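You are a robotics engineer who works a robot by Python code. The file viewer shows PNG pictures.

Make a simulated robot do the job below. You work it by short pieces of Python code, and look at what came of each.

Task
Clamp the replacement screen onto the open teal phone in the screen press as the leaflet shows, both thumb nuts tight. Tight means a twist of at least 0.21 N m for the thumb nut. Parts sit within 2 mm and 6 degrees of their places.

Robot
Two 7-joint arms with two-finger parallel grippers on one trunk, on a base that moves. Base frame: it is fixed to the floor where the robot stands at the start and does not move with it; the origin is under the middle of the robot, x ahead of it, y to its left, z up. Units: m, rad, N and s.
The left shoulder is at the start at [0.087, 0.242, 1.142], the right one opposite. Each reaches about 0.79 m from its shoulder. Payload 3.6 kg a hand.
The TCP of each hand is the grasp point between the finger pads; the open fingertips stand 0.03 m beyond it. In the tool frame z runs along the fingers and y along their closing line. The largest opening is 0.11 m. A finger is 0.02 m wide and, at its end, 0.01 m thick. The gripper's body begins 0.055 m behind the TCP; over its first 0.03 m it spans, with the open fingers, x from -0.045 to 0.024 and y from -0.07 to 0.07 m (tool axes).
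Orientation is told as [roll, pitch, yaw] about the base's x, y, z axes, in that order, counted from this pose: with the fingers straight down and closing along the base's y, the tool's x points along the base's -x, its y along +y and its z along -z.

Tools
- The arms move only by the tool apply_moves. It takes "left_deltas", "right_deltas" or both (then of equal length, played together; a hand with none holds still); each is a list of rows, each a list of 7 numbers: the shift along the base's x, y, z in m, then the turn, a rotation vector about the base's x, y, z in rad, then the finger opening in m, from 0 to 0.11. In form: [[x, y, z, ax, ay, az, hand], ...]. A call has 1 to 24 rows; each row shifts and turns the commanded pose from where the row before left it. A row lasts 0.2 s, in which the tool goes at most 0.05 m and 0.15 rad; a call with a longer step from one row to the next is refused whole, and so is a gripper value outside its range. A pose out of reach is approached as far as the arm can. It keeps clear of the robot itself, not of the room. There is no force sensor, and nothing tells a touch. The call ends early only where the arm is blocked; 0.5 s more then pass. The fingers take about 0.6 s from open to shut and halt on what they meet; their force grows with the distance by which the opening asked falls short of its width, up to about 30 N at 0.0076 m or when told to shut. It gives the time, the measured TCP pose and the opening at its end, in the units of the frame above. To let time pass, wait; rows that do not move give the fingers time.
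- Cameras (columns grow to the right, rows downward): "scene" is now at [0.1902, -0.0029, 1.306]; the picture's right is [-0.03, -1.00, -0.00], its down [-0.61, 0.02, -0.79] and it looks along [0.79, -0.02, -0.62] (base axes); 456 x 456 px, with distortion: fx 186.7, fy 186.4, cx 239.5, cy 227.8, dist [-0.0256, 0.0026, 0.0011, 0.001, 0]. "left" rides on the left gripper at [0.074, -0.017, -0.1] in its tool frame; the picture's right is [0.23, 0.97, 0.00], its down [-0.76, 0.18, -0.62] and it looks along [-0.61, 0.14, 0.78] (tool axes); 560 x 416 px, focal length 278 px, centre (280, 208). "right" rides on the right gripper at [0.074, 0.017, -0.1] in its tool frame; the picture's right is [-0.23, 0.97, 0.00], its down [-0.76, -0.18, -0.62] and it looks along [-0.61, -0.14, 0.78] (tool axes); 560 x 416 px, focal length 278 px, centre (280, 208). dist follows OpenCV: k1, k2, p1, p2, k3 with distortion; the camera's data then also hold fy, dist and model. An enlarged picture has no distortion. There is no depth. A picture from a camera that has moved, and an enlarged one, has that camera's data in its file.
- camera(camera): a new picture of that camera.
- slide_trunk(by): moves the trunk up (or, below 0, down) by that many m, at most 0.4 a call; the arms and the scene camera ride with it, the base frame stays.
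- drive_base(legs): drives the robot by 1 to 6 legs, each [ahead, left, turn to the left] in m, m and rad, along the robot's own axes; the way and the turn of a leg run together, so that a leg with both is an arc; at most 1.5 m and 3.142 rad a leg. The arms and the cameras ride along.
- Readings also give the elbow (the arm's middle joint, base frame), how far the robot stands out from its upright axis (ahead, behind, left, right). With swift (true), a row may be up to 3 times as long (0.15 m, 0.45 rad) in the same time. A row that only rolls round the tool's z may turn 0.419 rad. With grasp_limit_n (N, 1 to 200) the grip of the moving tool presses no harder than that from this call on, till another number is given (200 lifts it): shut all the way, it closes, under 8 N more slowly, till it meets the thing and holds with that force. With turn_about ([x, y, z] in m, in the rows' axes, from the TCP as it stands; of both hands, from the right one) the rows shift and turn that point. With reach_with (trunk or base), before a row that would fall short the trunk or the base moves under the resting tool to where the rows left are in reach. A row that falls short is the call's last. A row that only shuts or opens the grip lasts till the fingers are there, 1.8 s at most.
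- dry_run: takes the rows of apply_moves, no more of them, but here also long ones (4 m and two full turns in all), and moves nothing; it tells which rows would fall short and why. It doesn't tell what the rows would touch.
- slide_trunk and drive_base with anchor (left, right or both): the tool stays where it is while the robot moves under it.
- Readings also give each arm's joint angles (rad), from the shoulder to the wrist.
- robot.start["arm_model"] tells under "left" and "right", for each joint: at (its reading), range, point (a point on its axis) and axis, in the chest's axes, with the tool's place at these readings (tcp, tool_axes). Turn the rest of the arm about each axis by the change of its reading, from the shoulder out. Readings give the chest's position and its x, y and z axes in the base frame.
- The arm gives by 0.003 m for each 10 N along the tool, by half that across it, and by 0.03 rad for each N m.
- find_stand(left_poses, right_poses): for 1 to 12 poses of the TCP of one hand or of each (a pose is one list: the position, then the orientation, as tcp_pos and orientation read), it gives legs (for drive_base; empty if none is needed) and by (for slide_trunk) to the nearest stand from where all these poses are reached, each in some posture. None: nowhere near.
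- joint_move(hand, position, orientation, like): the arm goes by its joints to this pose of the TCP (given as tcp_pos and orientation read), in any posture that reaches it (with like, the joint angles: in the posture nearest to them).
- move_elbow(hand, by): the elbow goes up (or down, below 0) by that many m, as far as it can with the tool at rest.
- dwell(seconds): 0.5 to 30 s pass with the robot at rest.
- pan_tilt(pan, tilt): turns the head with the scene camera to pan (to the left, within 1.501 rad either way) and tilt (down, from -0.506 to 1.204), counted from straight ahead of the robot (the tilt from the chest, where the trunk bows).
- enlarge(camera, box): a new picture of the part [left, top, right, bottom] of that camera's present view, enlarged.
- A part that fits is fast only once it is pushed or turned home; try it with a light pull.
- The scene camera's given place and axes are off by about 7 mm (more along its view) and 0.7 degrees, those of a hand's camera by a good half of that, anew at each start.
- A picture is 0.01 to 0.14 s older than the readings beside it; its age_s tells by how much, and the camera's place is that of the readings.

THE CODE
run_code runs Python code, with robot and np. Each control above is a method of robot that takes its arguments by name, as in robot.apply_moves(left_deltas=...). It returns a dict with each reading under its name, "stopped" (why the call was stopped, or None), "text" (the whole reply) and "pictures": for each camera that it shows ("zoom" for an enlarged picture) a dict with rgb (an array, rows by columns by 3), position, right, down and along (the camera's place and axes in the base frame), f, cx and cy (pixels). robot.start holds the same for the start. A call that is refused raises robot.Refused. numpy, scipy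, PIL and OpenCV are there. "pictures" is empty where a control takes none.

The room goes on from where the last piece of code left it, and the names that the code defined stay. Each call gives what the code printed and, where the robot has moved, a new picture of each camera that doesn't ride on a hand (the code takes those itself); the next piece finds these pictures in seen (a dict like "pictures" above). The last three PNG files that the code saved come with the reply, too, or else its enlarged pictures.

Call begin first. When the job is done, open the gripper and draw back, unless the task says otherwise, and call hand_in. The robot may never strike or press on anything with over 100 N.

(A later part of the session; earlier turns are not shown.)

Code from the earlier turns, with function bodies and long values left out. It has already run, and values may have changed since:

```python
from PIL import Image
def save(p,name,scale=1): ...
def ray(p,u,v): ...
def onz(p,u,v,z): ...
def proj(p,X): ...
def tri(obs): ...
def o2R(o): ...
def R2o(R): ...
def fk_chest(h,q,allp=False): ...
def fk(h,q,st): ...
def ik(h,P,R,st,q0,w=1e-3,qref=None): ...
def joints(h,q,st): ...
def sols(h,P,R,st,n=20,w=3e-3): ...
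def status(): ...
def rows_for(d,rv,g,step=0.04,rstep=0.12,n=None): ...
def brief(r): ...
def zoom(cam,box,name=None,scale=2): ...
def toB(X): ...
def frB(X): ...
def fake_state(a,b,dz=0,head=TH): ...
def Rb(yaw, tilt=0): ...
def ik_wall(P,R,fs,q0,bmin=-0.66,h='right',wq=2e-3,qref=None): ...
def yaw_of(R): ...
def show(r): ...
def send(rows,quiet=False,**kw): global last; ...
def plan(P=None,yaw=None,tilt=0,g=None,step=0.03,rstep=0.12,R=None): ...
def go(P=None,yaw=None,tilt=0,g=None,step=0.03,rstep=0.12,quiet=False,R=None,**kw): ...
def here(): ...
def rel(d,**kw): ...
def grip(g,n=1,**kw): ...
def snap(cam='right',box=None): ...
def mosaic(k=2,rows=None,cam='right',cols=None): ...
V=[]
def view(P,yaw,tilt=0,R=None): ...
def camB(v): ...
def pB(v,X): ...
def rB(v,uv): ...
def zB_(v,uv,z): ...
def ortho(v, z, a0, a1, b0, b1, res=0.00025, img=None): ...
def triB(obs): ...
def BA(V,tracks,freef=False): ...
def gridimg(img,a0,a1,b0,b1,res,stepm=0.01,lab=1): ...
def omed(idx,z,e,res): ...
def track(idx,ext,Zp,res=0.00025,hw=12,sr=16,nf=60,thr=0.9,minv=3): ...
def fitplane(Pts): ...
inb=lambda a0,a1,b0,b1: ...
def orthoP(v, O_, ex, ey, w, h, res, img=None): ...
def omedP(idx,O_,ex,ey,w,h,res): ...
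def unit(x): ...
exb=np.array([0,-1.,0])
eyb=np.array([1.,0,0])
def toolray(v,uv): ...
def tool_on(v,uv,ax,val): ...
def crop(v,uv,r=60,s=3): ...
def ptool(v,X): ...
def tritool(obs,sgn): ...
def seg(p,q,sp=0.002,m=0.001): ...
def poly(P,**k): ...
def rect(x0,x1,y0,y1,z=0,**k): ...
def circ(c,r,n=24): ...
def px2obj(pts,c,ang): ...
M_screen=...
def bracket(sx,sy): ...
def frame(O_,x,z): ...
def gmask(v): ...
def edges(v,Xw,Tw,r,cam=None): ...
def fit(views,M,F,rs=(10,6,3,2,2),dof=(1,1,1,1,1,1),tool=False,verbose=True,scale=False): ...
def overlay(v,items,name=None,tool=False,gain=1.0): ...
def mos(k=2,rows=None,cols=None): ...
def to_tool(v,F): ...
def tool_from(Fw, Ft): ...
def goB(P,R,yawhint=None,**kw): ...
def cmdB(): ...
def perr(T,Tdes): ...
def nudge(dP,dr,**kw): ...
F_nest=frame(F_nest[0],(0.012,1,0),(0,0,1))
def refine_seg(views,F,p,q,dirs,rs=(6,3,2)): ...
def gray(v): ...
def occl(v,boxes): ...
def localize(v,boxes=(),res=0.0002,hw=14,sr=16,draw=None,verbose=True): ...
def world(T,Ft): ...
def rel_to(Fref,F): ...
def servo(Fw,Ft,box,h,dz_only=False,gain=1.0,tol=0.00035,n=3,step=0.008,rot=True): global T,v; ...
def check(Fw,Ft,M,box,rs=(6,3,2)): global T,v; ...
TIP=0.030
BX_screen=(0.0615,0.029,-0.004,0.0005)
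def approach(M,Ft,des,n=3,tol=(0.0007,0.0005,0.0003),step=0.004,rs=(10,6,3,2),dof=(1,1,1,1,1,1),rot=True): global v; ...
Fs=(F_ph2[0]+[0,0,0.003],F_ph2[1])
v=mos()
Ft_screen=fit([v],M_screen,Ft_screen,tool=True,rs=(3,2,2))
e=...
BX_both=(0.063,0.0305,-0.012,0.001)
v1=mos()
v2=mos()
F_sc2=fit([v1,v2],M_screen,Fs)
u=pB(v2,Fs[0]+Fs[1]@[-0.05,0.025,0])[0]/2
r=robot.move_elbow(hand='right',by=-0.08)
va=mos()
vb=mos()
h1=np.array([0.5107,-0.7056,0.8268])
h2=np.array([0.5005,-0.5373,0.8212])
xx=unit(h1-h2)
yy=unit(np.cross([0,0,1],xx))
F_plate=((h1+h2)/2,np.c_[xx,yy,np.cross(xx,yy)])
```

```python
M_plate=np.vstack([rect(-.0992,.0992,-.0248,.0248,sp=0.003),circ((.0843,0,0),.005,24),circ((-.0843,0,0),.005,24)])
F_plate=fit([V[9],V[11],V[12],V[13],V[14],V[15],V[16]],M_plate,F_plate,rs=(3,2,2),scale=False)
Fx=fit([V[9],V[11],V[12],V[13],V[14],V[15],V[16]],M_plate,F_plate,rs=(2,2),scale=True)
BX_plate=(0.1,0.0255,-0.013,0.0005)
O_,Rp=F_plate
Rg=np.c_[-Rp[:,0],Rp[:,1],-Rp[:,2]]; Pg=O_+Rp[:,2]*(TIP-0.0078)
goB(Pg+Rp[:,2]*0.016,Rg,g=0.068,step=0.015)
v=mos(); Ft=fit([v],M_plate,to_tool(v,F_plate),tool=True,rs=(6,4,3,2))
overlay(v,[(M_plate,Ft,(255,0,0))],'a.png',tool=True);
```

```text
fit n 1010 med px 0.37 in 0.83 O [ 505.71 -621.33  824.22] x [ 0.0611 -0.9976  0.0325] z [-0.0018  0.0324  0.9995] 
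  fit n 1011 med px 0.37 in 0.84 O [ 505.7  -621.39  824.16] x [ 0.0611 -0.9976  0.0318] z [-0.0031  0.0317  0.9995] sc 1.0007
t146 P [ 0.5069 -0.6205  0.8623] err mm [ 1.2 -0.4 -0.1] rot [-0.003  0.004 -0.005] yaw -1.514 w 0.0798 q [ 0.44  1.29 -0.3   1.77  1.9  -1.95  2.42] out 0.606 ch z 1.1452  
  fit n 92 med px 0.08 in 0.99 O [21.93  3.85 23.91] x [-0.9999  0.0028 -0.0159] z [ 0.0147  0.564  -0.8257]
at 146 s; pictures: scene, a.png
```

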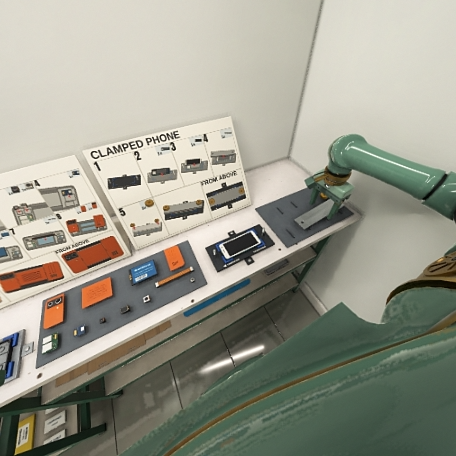

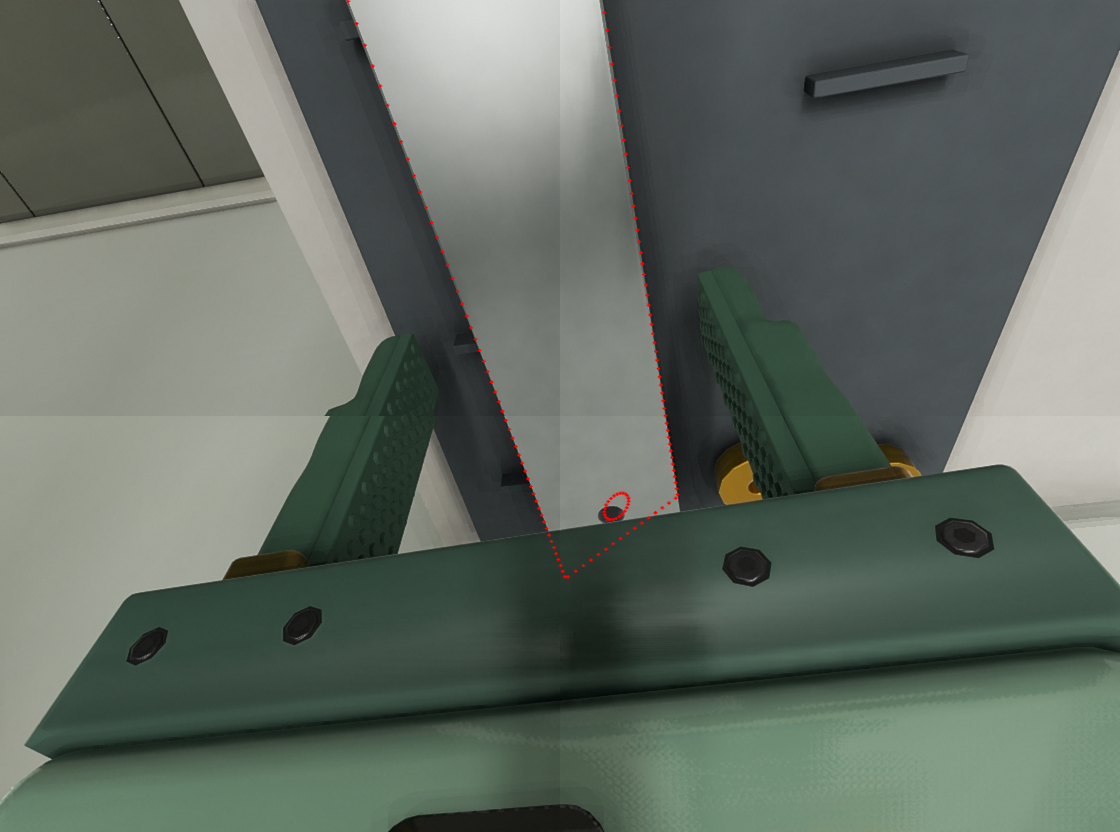

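```python
OFF=0.015
goB(Pg-Rp[:,0]*OFF+Rp[:,2]*0.009,Rg,step=0.008)
grip(0.068,1)
v=mos(); Ft=fit([v],M_plate,to_tool(v,F_plate),tool=True,rs=(8,6,4,3,2),dof=(1,1,1,0,1,1))
Ft=approach(M_plate,Ft,(-OFF,0,0.0222),dof=(1,1,1,0,1,1),rs=(8,6,4,3,2),tol=(0.001,0.0007,0.0006))
overlay(v,[(M_plate,Ft,(255,0,0))],'a.png',tool=True);
```

```text
t147 P [ 0.5051 -0.6054  0.8536] err mm [ 0.4 -0.1 -1.3] rot [-0.004  0.006 -0.002] yaw -1.511 w 0.068 q [ 0.44  1.27 -0.33  1.81  1.87 -1.94  2.47] out 0.606 ch z 1.1451  
t148 P [ 0.5051 -0.6054  0.8536] err mm [ 0.4 -0.1 -1.3] rot [-0.003  0.005 -0.004] yaw -1.513 w 0.068 q [ 0.44  1.27 -0.33  1.81  1.87 -1.94  2.47] out 0.606 ch z 1.1451  
  fit n 116 med px 0.09 in 0.86 O [-15.49  -0.45  30.09] x [-1.      0.0027 -0.0059] z [ 0.0059 -0.0049 -1.    ] 
t148 P [ 0.5042 -0.6065  0.8455] err mm [-0.1 -0.4 -1.5] rot [-0.002  0.007 -0.006] yaw -1.513 w 0.068 q [ 0.43  1.26 -0.33  1.8   1.85 -1.92  2.45] out 0.605 ch z 1.1451  
  fit n 110 med px 0.08 in 0.91 O [-15.02   0.19  21.82] x [-1.      0.0027 -0.0029] z [ 0.0029 -0.0049 -1.    ]
at 149 s; pictures: scene, a.png
```

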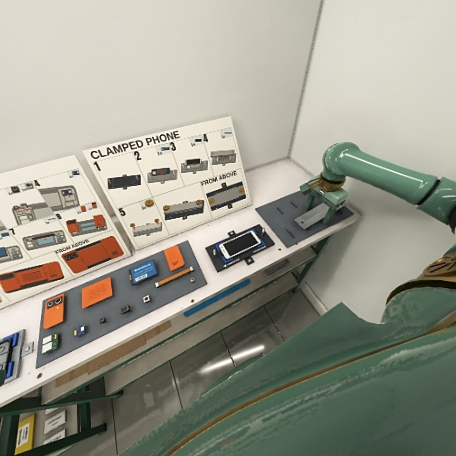

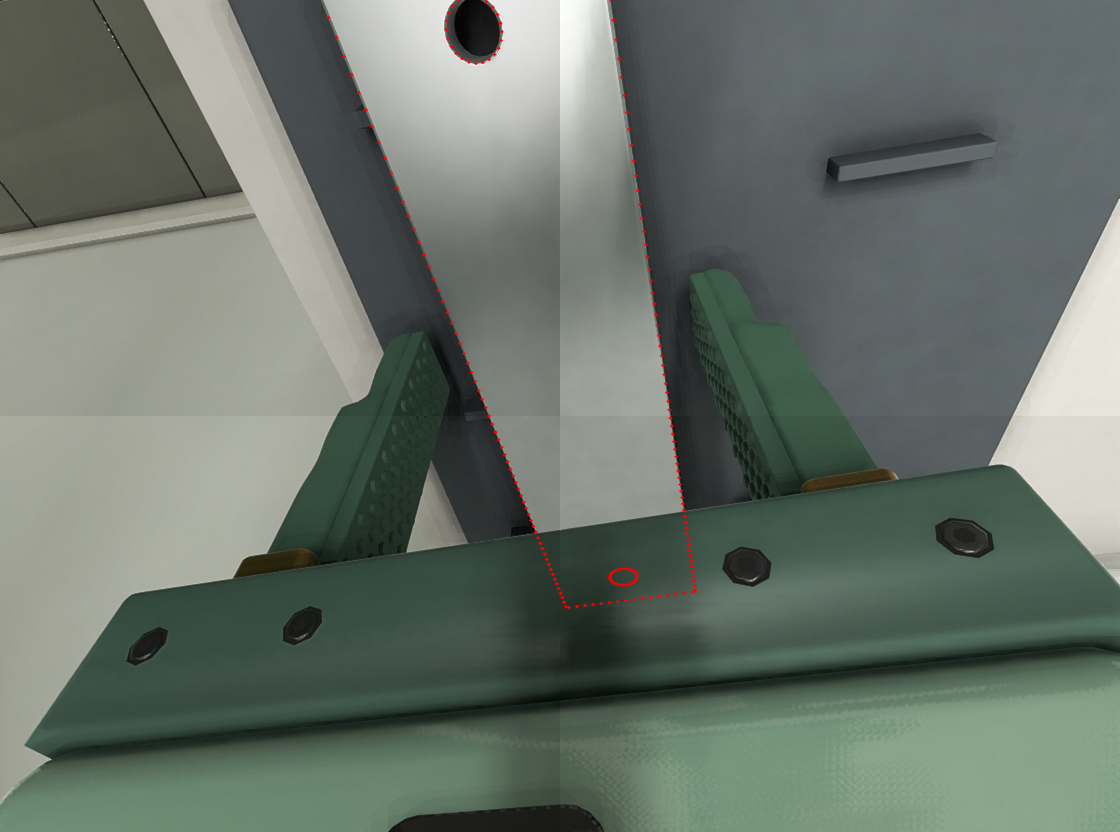

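```python
DP=(1,1,1,0,1,1)
grip(0.056,1)
grip(0.0,1,grasp_limit_n=30); grip(0.0,5)
v=mos(); Ft=fit([v],M_plate,Ft,tool=True,dof=DP,rs=(6,4,3,2))
for dz in (0.002,0.003,0.005):
    rel([0,0,dz],step=0.002)
    v=mos(); Ft=fit([v],M_plate,Ft,tool=True,dof=DP,rs=(10,6,4,3,2))
grip(0.0,10)
v=mos(); Ft=fit([v],M_plate,Ft,tool=True,dof=DP,rs=(10,6,4,3,2))
overlay(v,[(M_plate,Ft,(255,0,0))],'a.png',tool=True);
```

```text
t149 P [ 0.5041 -0.6063  0.8458] err mm [-0.3 -0.2 -1.2] rot [ 0.003  0.003 -0.004] yaw -1.511 w 0.0579 q [ 0.43  1.26 -0.33  1.8   1.85 -1.92  2.44] out 0.605 ch z 1.1451  
t150 P [ 0.5043 -0.6065  0.8458] err mm [-0.1 -0.4 -1.2] rot [ 0.     0.004 -0.006] yaw -1.513 w 0.0495 q [ 0.43  1.26 -0.33  1.8   1.85 -1.92  2.44] out 0.605 ch z 1.1451  
t151 P [ 0.5043 -0.6065  0.8458] err mm [-0.1 -0.4 -1.2] rot [ 0.     0.004 -0.006] yaw -1.513 w 0.0495 q [ 0.43  1.26 -0.33  1.8   1.85 -1.92  2.44] out 0.605 ch z 1.1451  
  fit n 81 med px 0.06 in 0.85 O [-14.96   0.12  21.95] x [-1.      0.0008 -0.0082] z [ 0.0082 -0.0049 -1.    ] 
t152 P [ 0.5041 -0.6055  0.8475] err mm [-0.2  0.6 -1.5] rot [ 0.003  0.003 -0.004] yaw -1.511 w 0.0495 q [ 0.42  1.27 -0.33  1.8   1.85 -1.92  2.44] out 0.606 ch z 1.1451  
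  fit n 81 med px 0.06 in 0.86 O [-14.96   0.12  21.95] x [-1.      0.0008 -0.008 ] z [ 0.008  -0.0049 -1.    ] 
t153 P [ 0.5057 -0.6057  0.85  ] err mm [ 1.4  0.4 -2. ] rot [ 0.003  0.003 -0.004] yaw -1.511 w 0.0495 q [ 0.43  1.27 -0.33  1.8   1.86 -1.92  2.45] out 0.606 ch z 1.1451  
  fit n 80 med px 0.05 in 0.85 O [-14.96   0.12  21.96] x [-1.      0.0008 -0.0078] z [ 0.0078 -0.0049 -1.    ] 
t154 P [ 0.5048 -0.6069  0.8564] err mm [ 0.5 -0.8 -0.6] rot [ 0.003  0.001 -0.004] yaw -1.511 w 0.0495 q [ 0.44  1.28 -0.33  1.81  1.88 -1.93  2.46] out 0.607 ch z 1.1451  
  fit n 78 med px 0.15 in 0.87 O [-15.01   0.12  22.08] x [-0.9999  0.0002 -0.0163] z [ 0.0163 -0.005  -0.9999] 
t156 P [ 0.5049 -0.6067  0.856 ] err mm [ 0.6 -0.6 -1. ] rot [ 0.003  0.003 -0.004] yaw -1.511 w 0.0495 q [ 0.44  1.28 -0.33  1.81  1.88 -1.93  2.46] out 0.607 ch z 1.1451  
  fit n 78 med px 0.12 in 0.87 O [-15.01   0.12  22.06] x [-0.9999  0.0003 -0.0164] z [ 0.0164 -0.005  -0.9999]
at 156 s; pictures: scene, a.png
```

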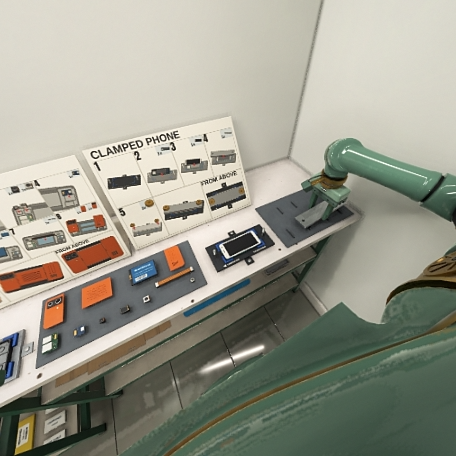

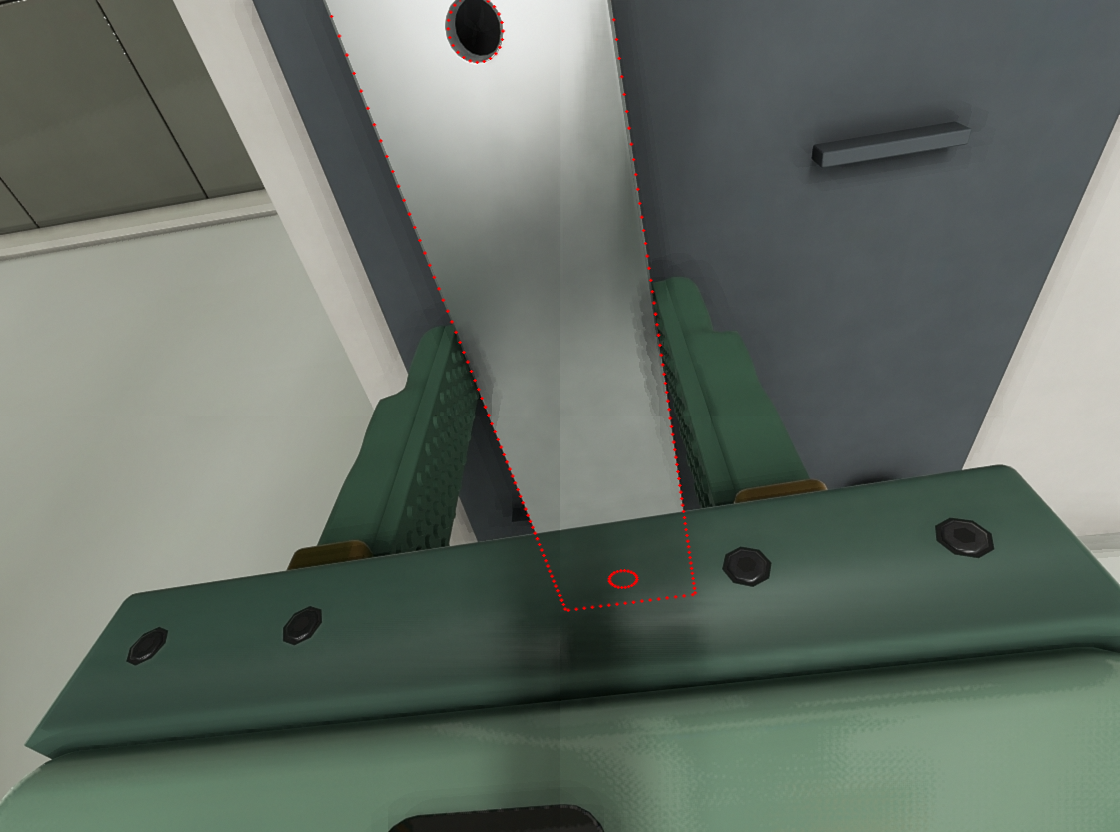

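```python
Ft_plate=frame((-0.01497,0.0001,0.02195),(-1,0.0007,-0.006),(0.006,0,-1))
hole0=v['rgb'][0:80,420:530].copy()
rel([0,0,0.06],step=0.015)
go((0.52,-0.50,0.917),-0.8,step=0.018,rstep=0.09)
go((0.515,-0.40,0.917),0.5,step=0.018,rstep=0.09)
Fpl=frame((F_nest[0][0],F_nest[0][1],0.831),F_nest[1][:,0],(0,0,1))
Pd,Rd=tool_from(Fpl,Ft_plate)
goB(Pd+[0,0,0.055],Rd,step=0.015,rstep=0.09)
v=mos(); Ft=fit([v],M_plate,Ft_plate,tool=True,dof=DP,rs=(6,4,3,2)); T=localize(v,[(Ft,BX_plate),(to_tool(v,Fs),BX_both)]); print(rel_to(Fpl,world(T,Ft_plate)))
overlay(v,[(M_plate,Ft_plate,(255,0,0))],'a.png',tool=True)
z=snap('scene',[200,205,286,291]); save(z,'c.png',2.2)
```

```text
t157 P [ 0.5031 -0.6061  0.9163] err mm [-1.2  0.  -0.7] rot [ 0.003  0.001 -0.004] yaw -1.511 w 0.0495 q [ 0.57  1.37 -0.36  1.86  2.07 -2.06  2.56] out 0.613 ch z 1.1451  
t159 P [ 0.5197 -0.4987  0.9149] err mm [-0.3  1.3 -2.1] rot [-0.002 -0.001  0.001] yaw -0.799 w 0.0495 q [ 0.79  1.1  -0.49  2.    2.17 -2.38  2.33] out 0.592 ch z 1.1452  
t163 P [ 0.5144 -0.4013  0.9164] err mm [-0.6 -1.3 -0.6] rot [-0.005 -0.005 -0.004] yaw 0.496 w 0.0495 q [ 1.    0.93 -0.75  2.12  2.23 -2.48  1.42] out 0.557 ch z 1.145  
t166 P [ 0.5302 -0.3291  0.9074] err mm [ 1.1 -0.4 -0.6] rot [ 0.003 -0.005 -0.001] yaw 1.557 w 0.0495 q [ 1.14  0.75 -0.97  2.05  2.17 -2.44  0.49] out 0.51 ch z 1.1453  
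  fit n 75 med px 0.18 in 0.85 O [-14.66   0.21  23.09] x [-1.      0.0016  0.0069] z [-0.0069  0.     -1.    ] 
  loc n 23 med 0.08 corr [-0.07  0.38 -0.34 -0.02  0.1   0.65] P [ 529.59 -328.45  907.38]
(array([ 0.2343, -0.5802, 54.3837]), array([-0.0049, -0.003 , -0.0004]))
at 166 s; pictures: scene, a.png, c.png
```

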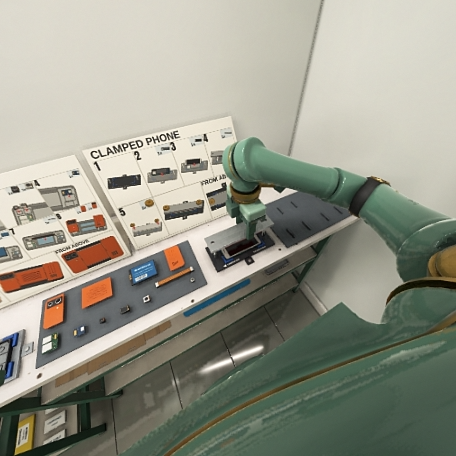

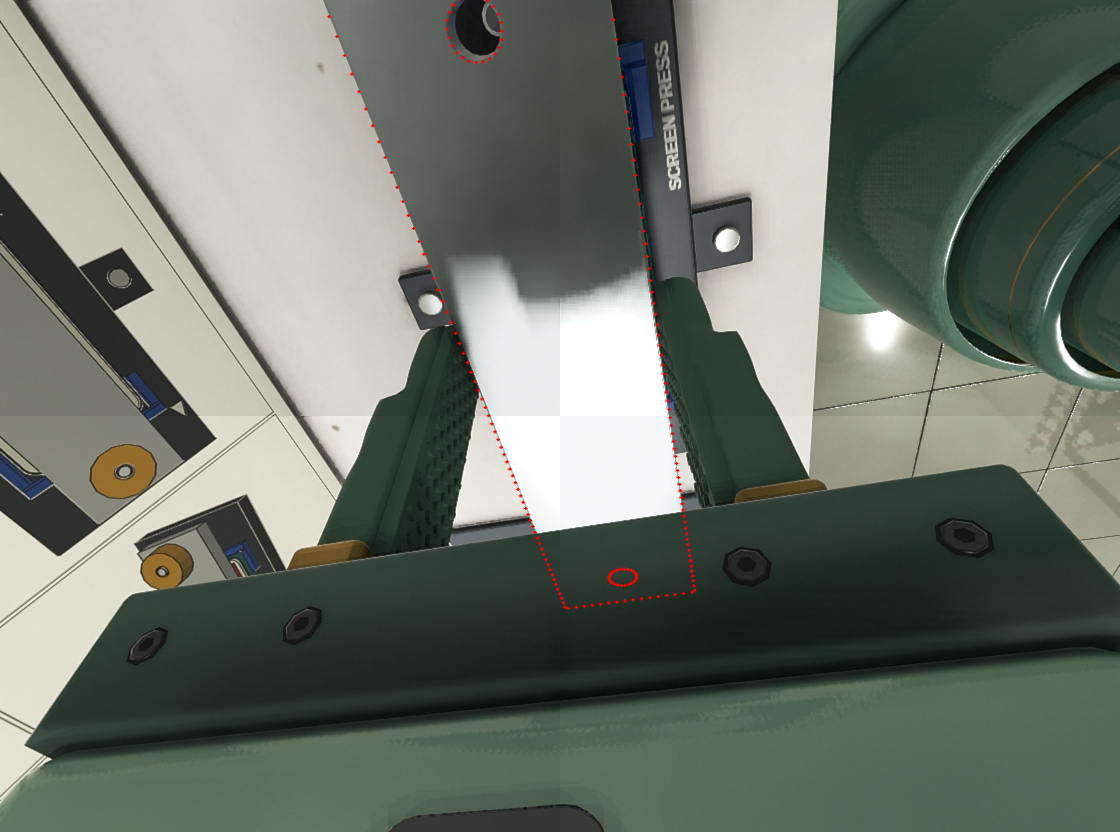

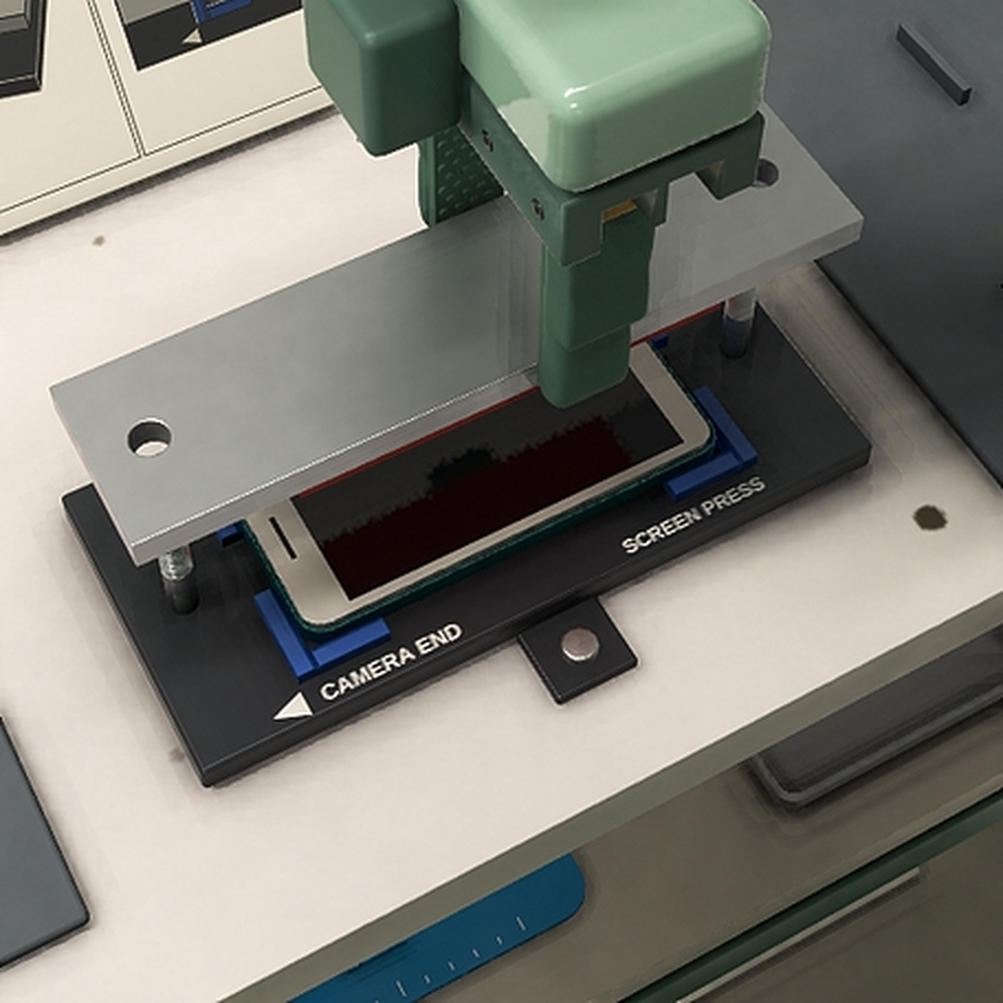

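```python
M_stud=circ((0,0,0),0.0032,20)
studs=[]
for s in (1,-1):
    F=fit(V[:13],M_stud,(F_nest[0]+F_nest[1]@[s*0.0841,0,0.0312],F_nest[1]),rs=(3,2,2),dof=(1,1,1,0,0,0),scale=True); studs.append(F[0])
print(np.linalg.norm(studs[0]-studs[1]),(studs[0]+studs[1])/2,unit(studs[0]-studs[1]))
mid=(studs[0]+studs[1])/2
Fpl=frame((mid[0],mid[1],0.831),studs[0]-studs[1],(0,0,1))
servo(Fpl,Ft_plate,(0.1,0.032,-0.02,0.0005),0.0275,n=4,gain=0.8,tol=0.0004,step=0.006,rot=False)
z=snap('right',[190,0,283,69]); overlay(z,[(M_plate,world(T,Ft_plate),(255,0,0))]) if False else None
z['fP'],z['fR']=T; overlay(z,[(M_plate,world(T,Ft_plate),(255,0,0)),(M_stud,(studs[1],np.eye(3)),(0,255,0))],'a.png',gain=1.5)
z=snap('scene',[200,215,276,291]); save(z,'c.png',2.2)
```

```text
fit n 74 med px 0.10 in 0.99 O [ 530.2  -229.88  847.03] x [0.012  0.9999 0.    ] z [0. 0. 1.] sc 0.9259
  fit n 186 med px 0.19 in 0.94 O [ 528.21 -397.73  846.92] x [0.012  0.9999 0.    ] z [0. 0. 1.] sc 0.9304
0.16785609247463848 [ 0.5292 -0.3138  0.847 ] [0.0119 0.9999 0.0006]
  loc n 7 med 0.17 corr [-0.06  0.23 -0.13  0.    0.04 -0.24] P [ 529.6  -328.61  907.59]
  obj rel mm [ 0.11 -0.61 54.6 ] rot [-0.005  -0.003  -0.0015]
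t167 P [ 0.5284 -0.3285  0.8805] err mm [-0.3  0.2 -0.5] rot [ 0.002 -0.005 -0.004] yaw 1.556 w 0.0495 q [ 1.05  0.73 -0.94  2.04  2.06 -2.41  0.43] out 0.508 ch z 1.1453  
  loc n 10 med 0.17 corr [ 0.47 -0.8   0.08 -0.11  0.42 -0.2 ] P [ 529.06 -329.36  880.82]
  obj rel mm [-0.67 -0.08 27.81] rot [-0.0046 -0.0019 -0.0024]
t168 P [ 0.5282 -0.3279  0.8803] err mm [-0.6  0.1 -0.4] rot [ 0.002 -0.005 -0.008] yaw 1.554 w 0.0495 q [ 1.05  0.73 -0.94  2.04  2.06 -2.41  0.43] out 0.507 ch z 1.1453  
  loc n 9 med 0.24 corr [ 0.33 -0.83  0.05 -0.03  0.22  1.02] P [ 528.82 -328.83  880.55]
  obj rel mm [-0.14  0.15 27.54] rot [-0.0048 -0.002  -0.0032]
at 168 s; pictures: scene, a.png, c.png
```

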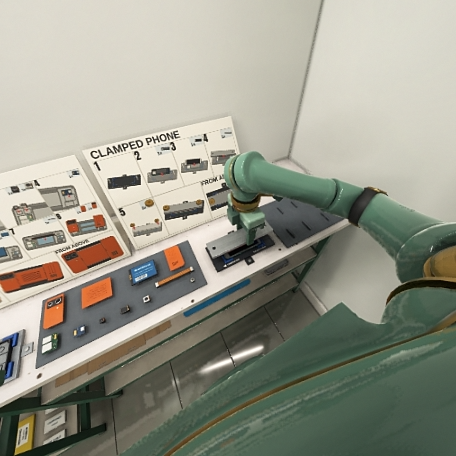

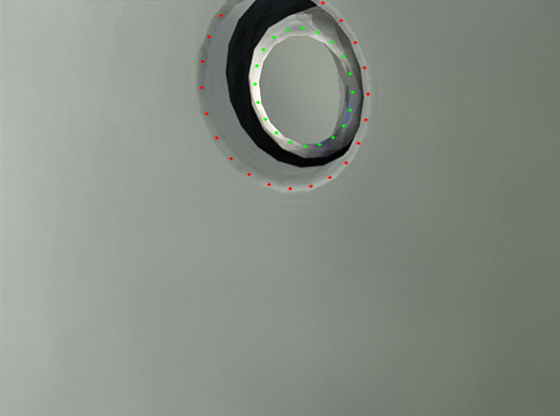

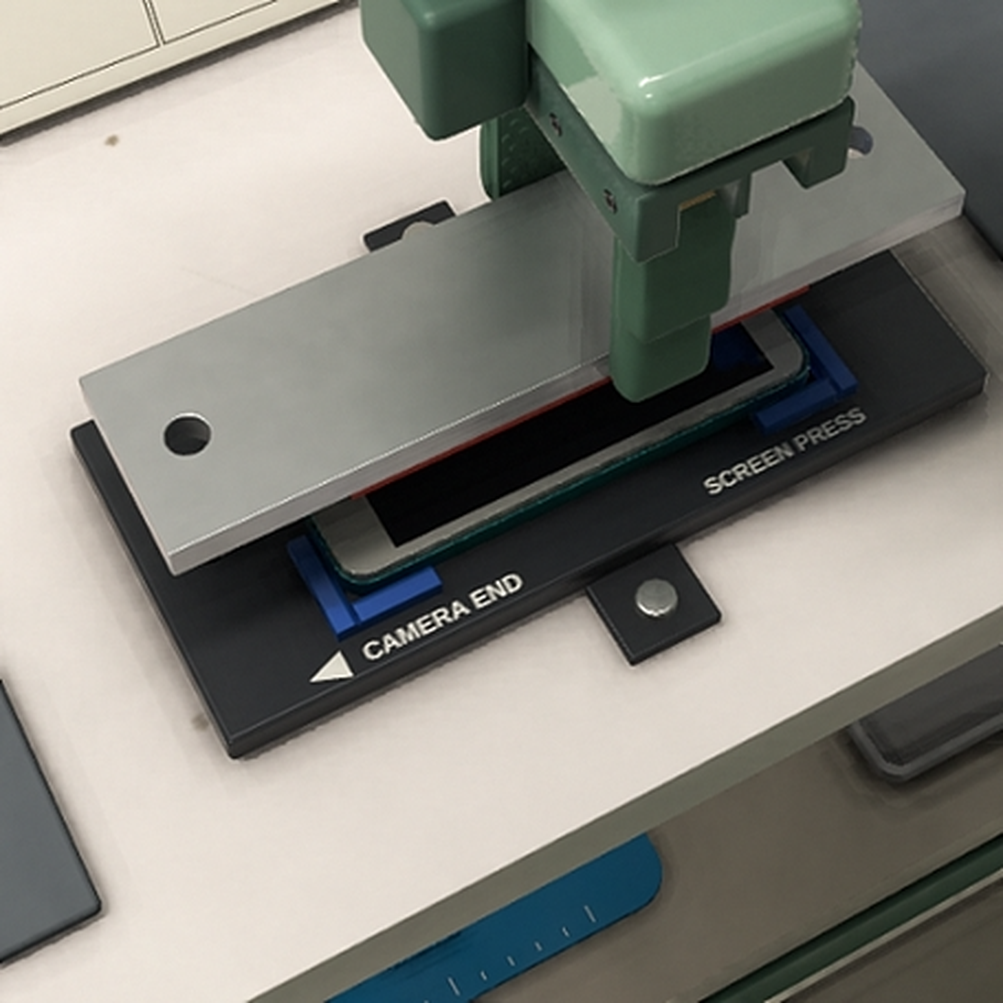

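```python
BXP=(0.1,0.027,-0.013,0.0005)
def checkP():
    global v,T
    v=mos(); F=fit([v],M_plate,Ft_plate,tool=True,dof=DP,rs=(6,4,3,2),verbose=False); T=localize(v,[(Ft_plate,BXP)],verbose=False); e,r_=rel_to(Fpl,world(T,Ft_plate)); e2,r2=rel_to(Ft_plate,F)
    print('  obj rel mm',np.round(e,2),'rot',np.round(r_,4),'| in-hand',np.round(e2,2),np.round(r2,4),'| tcp-cmd z %.2f'%((T[0][2]-here()[2])*1e3),len(v['obs'])); return e
nudge(np.array([0,0,-0.005]),[0,0,0.002],step=0.0015); checkP()
rel([0,0,-0.004],step=0.0015); checkP()
z=snap('right',[190,0,283,69]); save(z,'a.png')
z=snap('scene',[200,215,276,291]); save(z,'c.png',2.2)
```

```text
t169 P [ 0.5292 -0.328   0.8767] err mm [0.4 0.1 1. ] rot [ 0.001 -0.006 -0.001] yaw 1.563 w 0.0495 q [ 1.04  0.73 -0.94  2.03  2.04 -2.4   0.41] out 0.506 ch z 1.1453  
  obj rel mm [ 0.2   0.   23.26] rot [-0.0054 -0.0012  0.0052] | in-hand [-0.22 -0.04 -0.71] [-0.      0.0111 -0.0013] | tcp-cmd z 0.57 20
t170 P [ 0.5281 -0.3269  0.8726] err mm [-0.7  1.1  0.9] rot [ 0.001 -0.004  0.001] yaw 1.565 w 0.0495 q [ 1.03  0.72 -0.93  2.03  2.03 -2.4   0.41] out 0.505 ch z 1.1453  
  obj rel mm [ 1.05  0.46 19.07] rot [-0.0032 -0.0013  0.0058] | in-hand [-0.22 -0.04 -0.71] [-0.      0.0107 -0.0012] | tcp-cmd z 0.39 20
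at 170 s; pictures: scene, a.png, c.png
```

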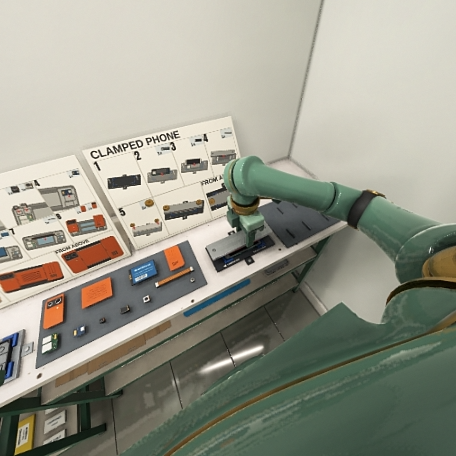

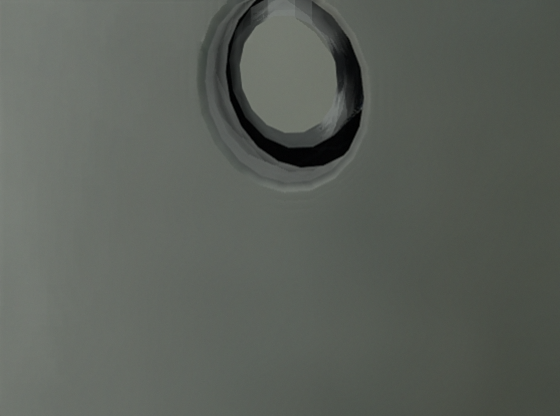

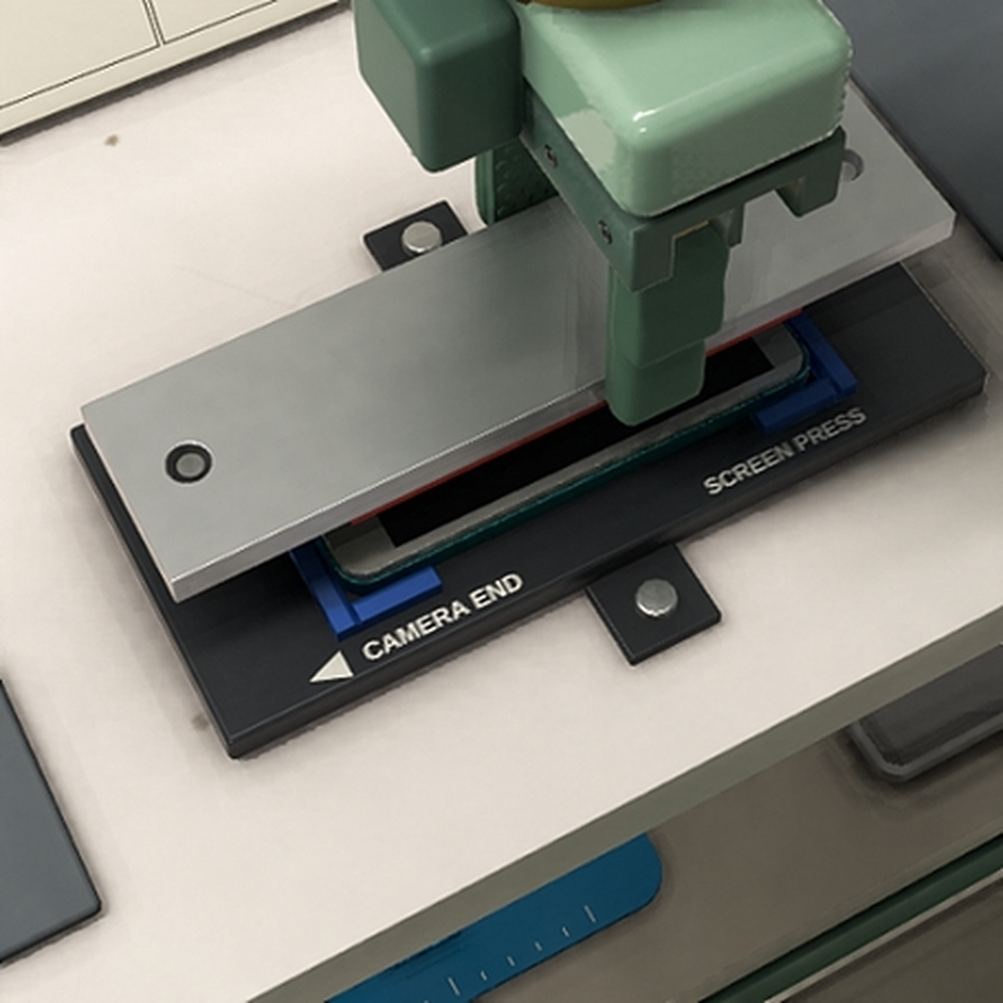

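```python
nudge(np.array([0.0002,-0.0006,-0.009]),[0,0.003,-0.002],step=0.002); e=checkP()
rel([0,0,-(e[2]-3)*1e-3]-Fpl[1]@np.r_[e[:2],0]*0.6e-3,step=0.002); e=checkP()
for i in range(5):
    z0=e[2]; rel([0,0,-0.0012]-Fpl[1]@np.r_[e[:2],0]*0.4e-3,step=0.0006,quiet=True); e=checkP()
    if (T[0][2]-here()[2])>0.0015 or e[2]<-1.5: break
save(v,'a.png')
```

```text
t171 P [ 0.5286 -0.3298  0.862 ] err mm [-0.4 -1.1 -0.7] rot [ 0.001 -0.009  0.001] yaw 1.563 w 0.0495 q [ 1.    0.72 -0.92  2.02  1.99 -2.39  0.38] out 0.504 ch z 1.1453  
  obj rel mm [-0.08  0.32  9.71] rot [-0.0053 -0.0014  0.0046] | in-hand [-0.26 -0.06 -0.74] [-0.      0.0121 -0.0016] | tcp-cmd z 0.02 17
t172 P [ 0.529  -0.3282  0.856 ] err mm [-0.2  0.4  0. ] rot [0.002 0.002 0.001] yaw 1.563 w 0.0495 q [ 0.98  0.71 -0.92  2.    1.97 -2.38  0.36] out 0.502 ch z 1.1452  
  obj rel mm [ 0.84 -0.23  3.48] rot [ 0.0056 -0.0028  0.0049] | in-hand [-0.31 -0.11 -0.86] [-0.      0.0148 -0.0024] | tcp-cmd z 0.48 18
  obj rel mm [ 0.01 -0.09  2.38] rot [ 0.0045 -0.0024  0.0046] | in-hand [ 0.2  -0.13 -0.82] [-0.      0.0142 -0.0027] | tcp-cmd z 0.59 17
  obj rel mm [-0.3   0.39  0.67] rot [ 0.0056 -0.0028  0.0048] | in-hand [ 0.16 -0.14 -0.63] [-0.      0.0118 -0.0028] | tcp-cmd z 0.07 17
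  obj rel mm [-0.06  0.6   0.54] rot [ 0.003  -0.0045  0.003 ] | in-hand [-0.54 -0.11 -0.9 ] [-0.      0.0156 -0.0023] | tcp-cmd z 1.12 17
  obj rel mm [ 0.19 -0.13  0.33] rot [-0.0005 -0.0023  0.0054] | in-hand [ 0.16 -0.13 -0.77] [-0.      0.0138 -0.0029] | tcp-cmd z 2.14 19
at 175 s; pictures: scene, a.png
```

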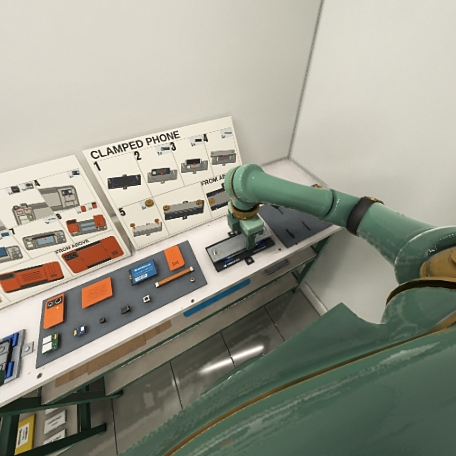

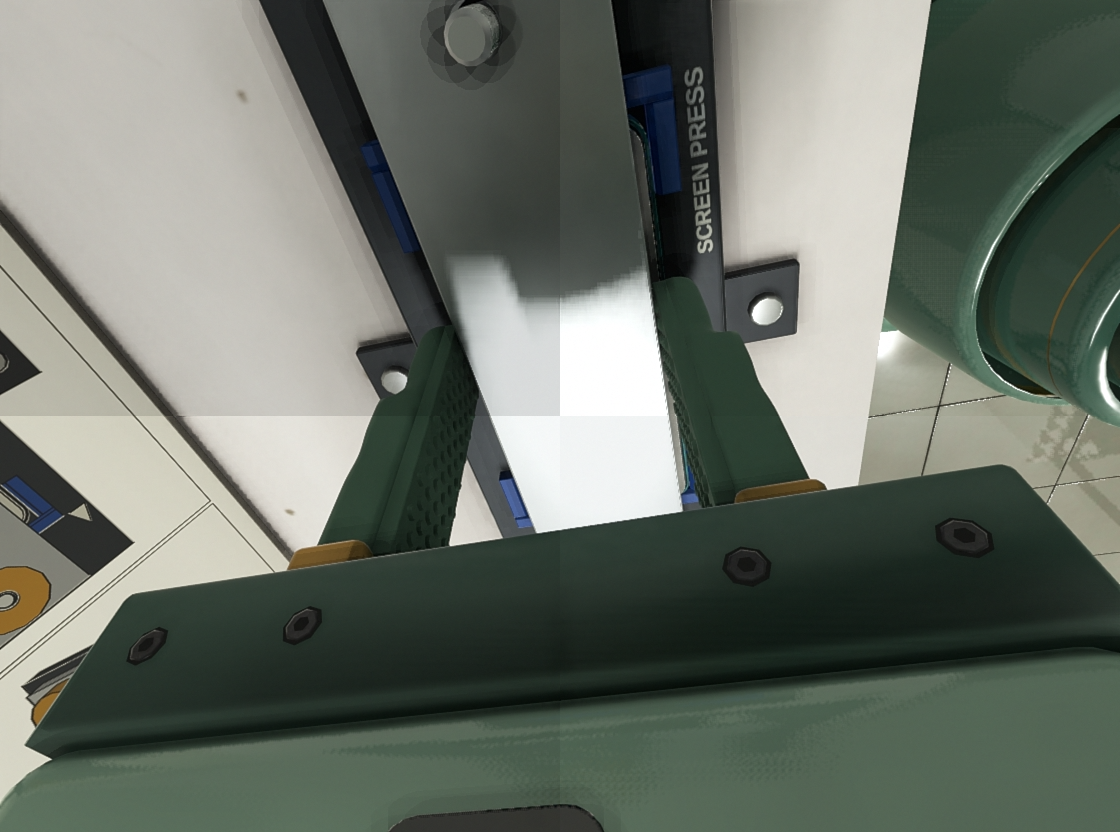

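```python
rel([0,0,0.001],quiet=True)
grip(0.066,2)
rel([0,0,0.055],step=0.012)
grip(0.11,1)
v1=mos(); localize(v1,[(to_tool(v1,Fpl),BXP)])
go((0.505,-0.32,0.925),0)
v2=mos(); localize(v2,[(to_tool(v2,Fpl),BXP)])
F_pl2=fit([v1,v2],M_plate,Fpl,rs=(4,3,2)); print(rel_to(Fpl,F_pl2))
save(v2,'a.png')
z=snap('scene',[200,215,276,291]); save(z,'c.png',2.2)
nuts=[np.array([0.5664,-0.7062,0.8203]),np.array([0.6104,-0.7168,0.8202])]
Image.fromarray(np.hstack([orthoP(v_,np.array([0.588,-0.712,0.8203]),exb,eyb,0.05,0.09,0.0001) for v_ in (V[14],V[15],V[16])])).save('b.png')
```

```text
t176 P [ 0.5292 -0.3281  0.8514] err mm [-0.3  0.7 -0.8] rot [ 0.001 -0.     0.   ] yaw 1.562 w 0.0656 q [ 0.96  0.7  -0.91  2.    1.95 -2.37  0.34] out 0.501 ch z 1.1443  
t178 P [ 0.53   -0.3295  0.9087] err mm [ 0.6 -0.7  1.5] rot [ 0.003 -0.001  0.   ] yaw 1.562 w 0.0656 q [ 1.17  0.75 -0.99  2.05  2.18 -2.42  0.48] out 0.511 ch z 1.1442  
t179 P [ 0.5292 -0.3278  0.9081] err mm [-0.2  1.   0.9] rot [0.003 0.001 0.   ] yaw 1.562 w 0.11 q [ 1.17  0.75 -0.99  2.05  2.18 -2.42  0.48] out 0.511 ch z 1.1442  
  loc n 56 med 0.09 corr [ 0.54  0.54  0.41 -0.85 -0.78 -0.17] P [ 529.89 -327.77  908.06]
t182 P [ 0.5036 -0.3207  0.9252] err mm [-1.4 -0.7  0.2] rot [-0.003  0.002 -0.003] yaw -0.003 w 0.11 q [ 1.43  0.84 -1.28  2.15  2.15 -2.14  2.01] out 0.525 ch z 1.1461  
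  loc n 67 med 0.12 corr [ 0.08  0.58  0.37 -1.2   0.39  2.15] P [ 504.39 -319.76  925.47]
  fit n 321 med px 0.28 in 0.83 O [ 529.93 -314.35  830.39] x [0.0066 1.     0.0067] z [-0.008  -0.0066  0.9999] 
(array([-0.5391, -0.7243, -0.6131]), array([-0.0079, -0.0067,  0.0052]))
at 182 s; pictures: scene, a.png, c.png, b.png
```

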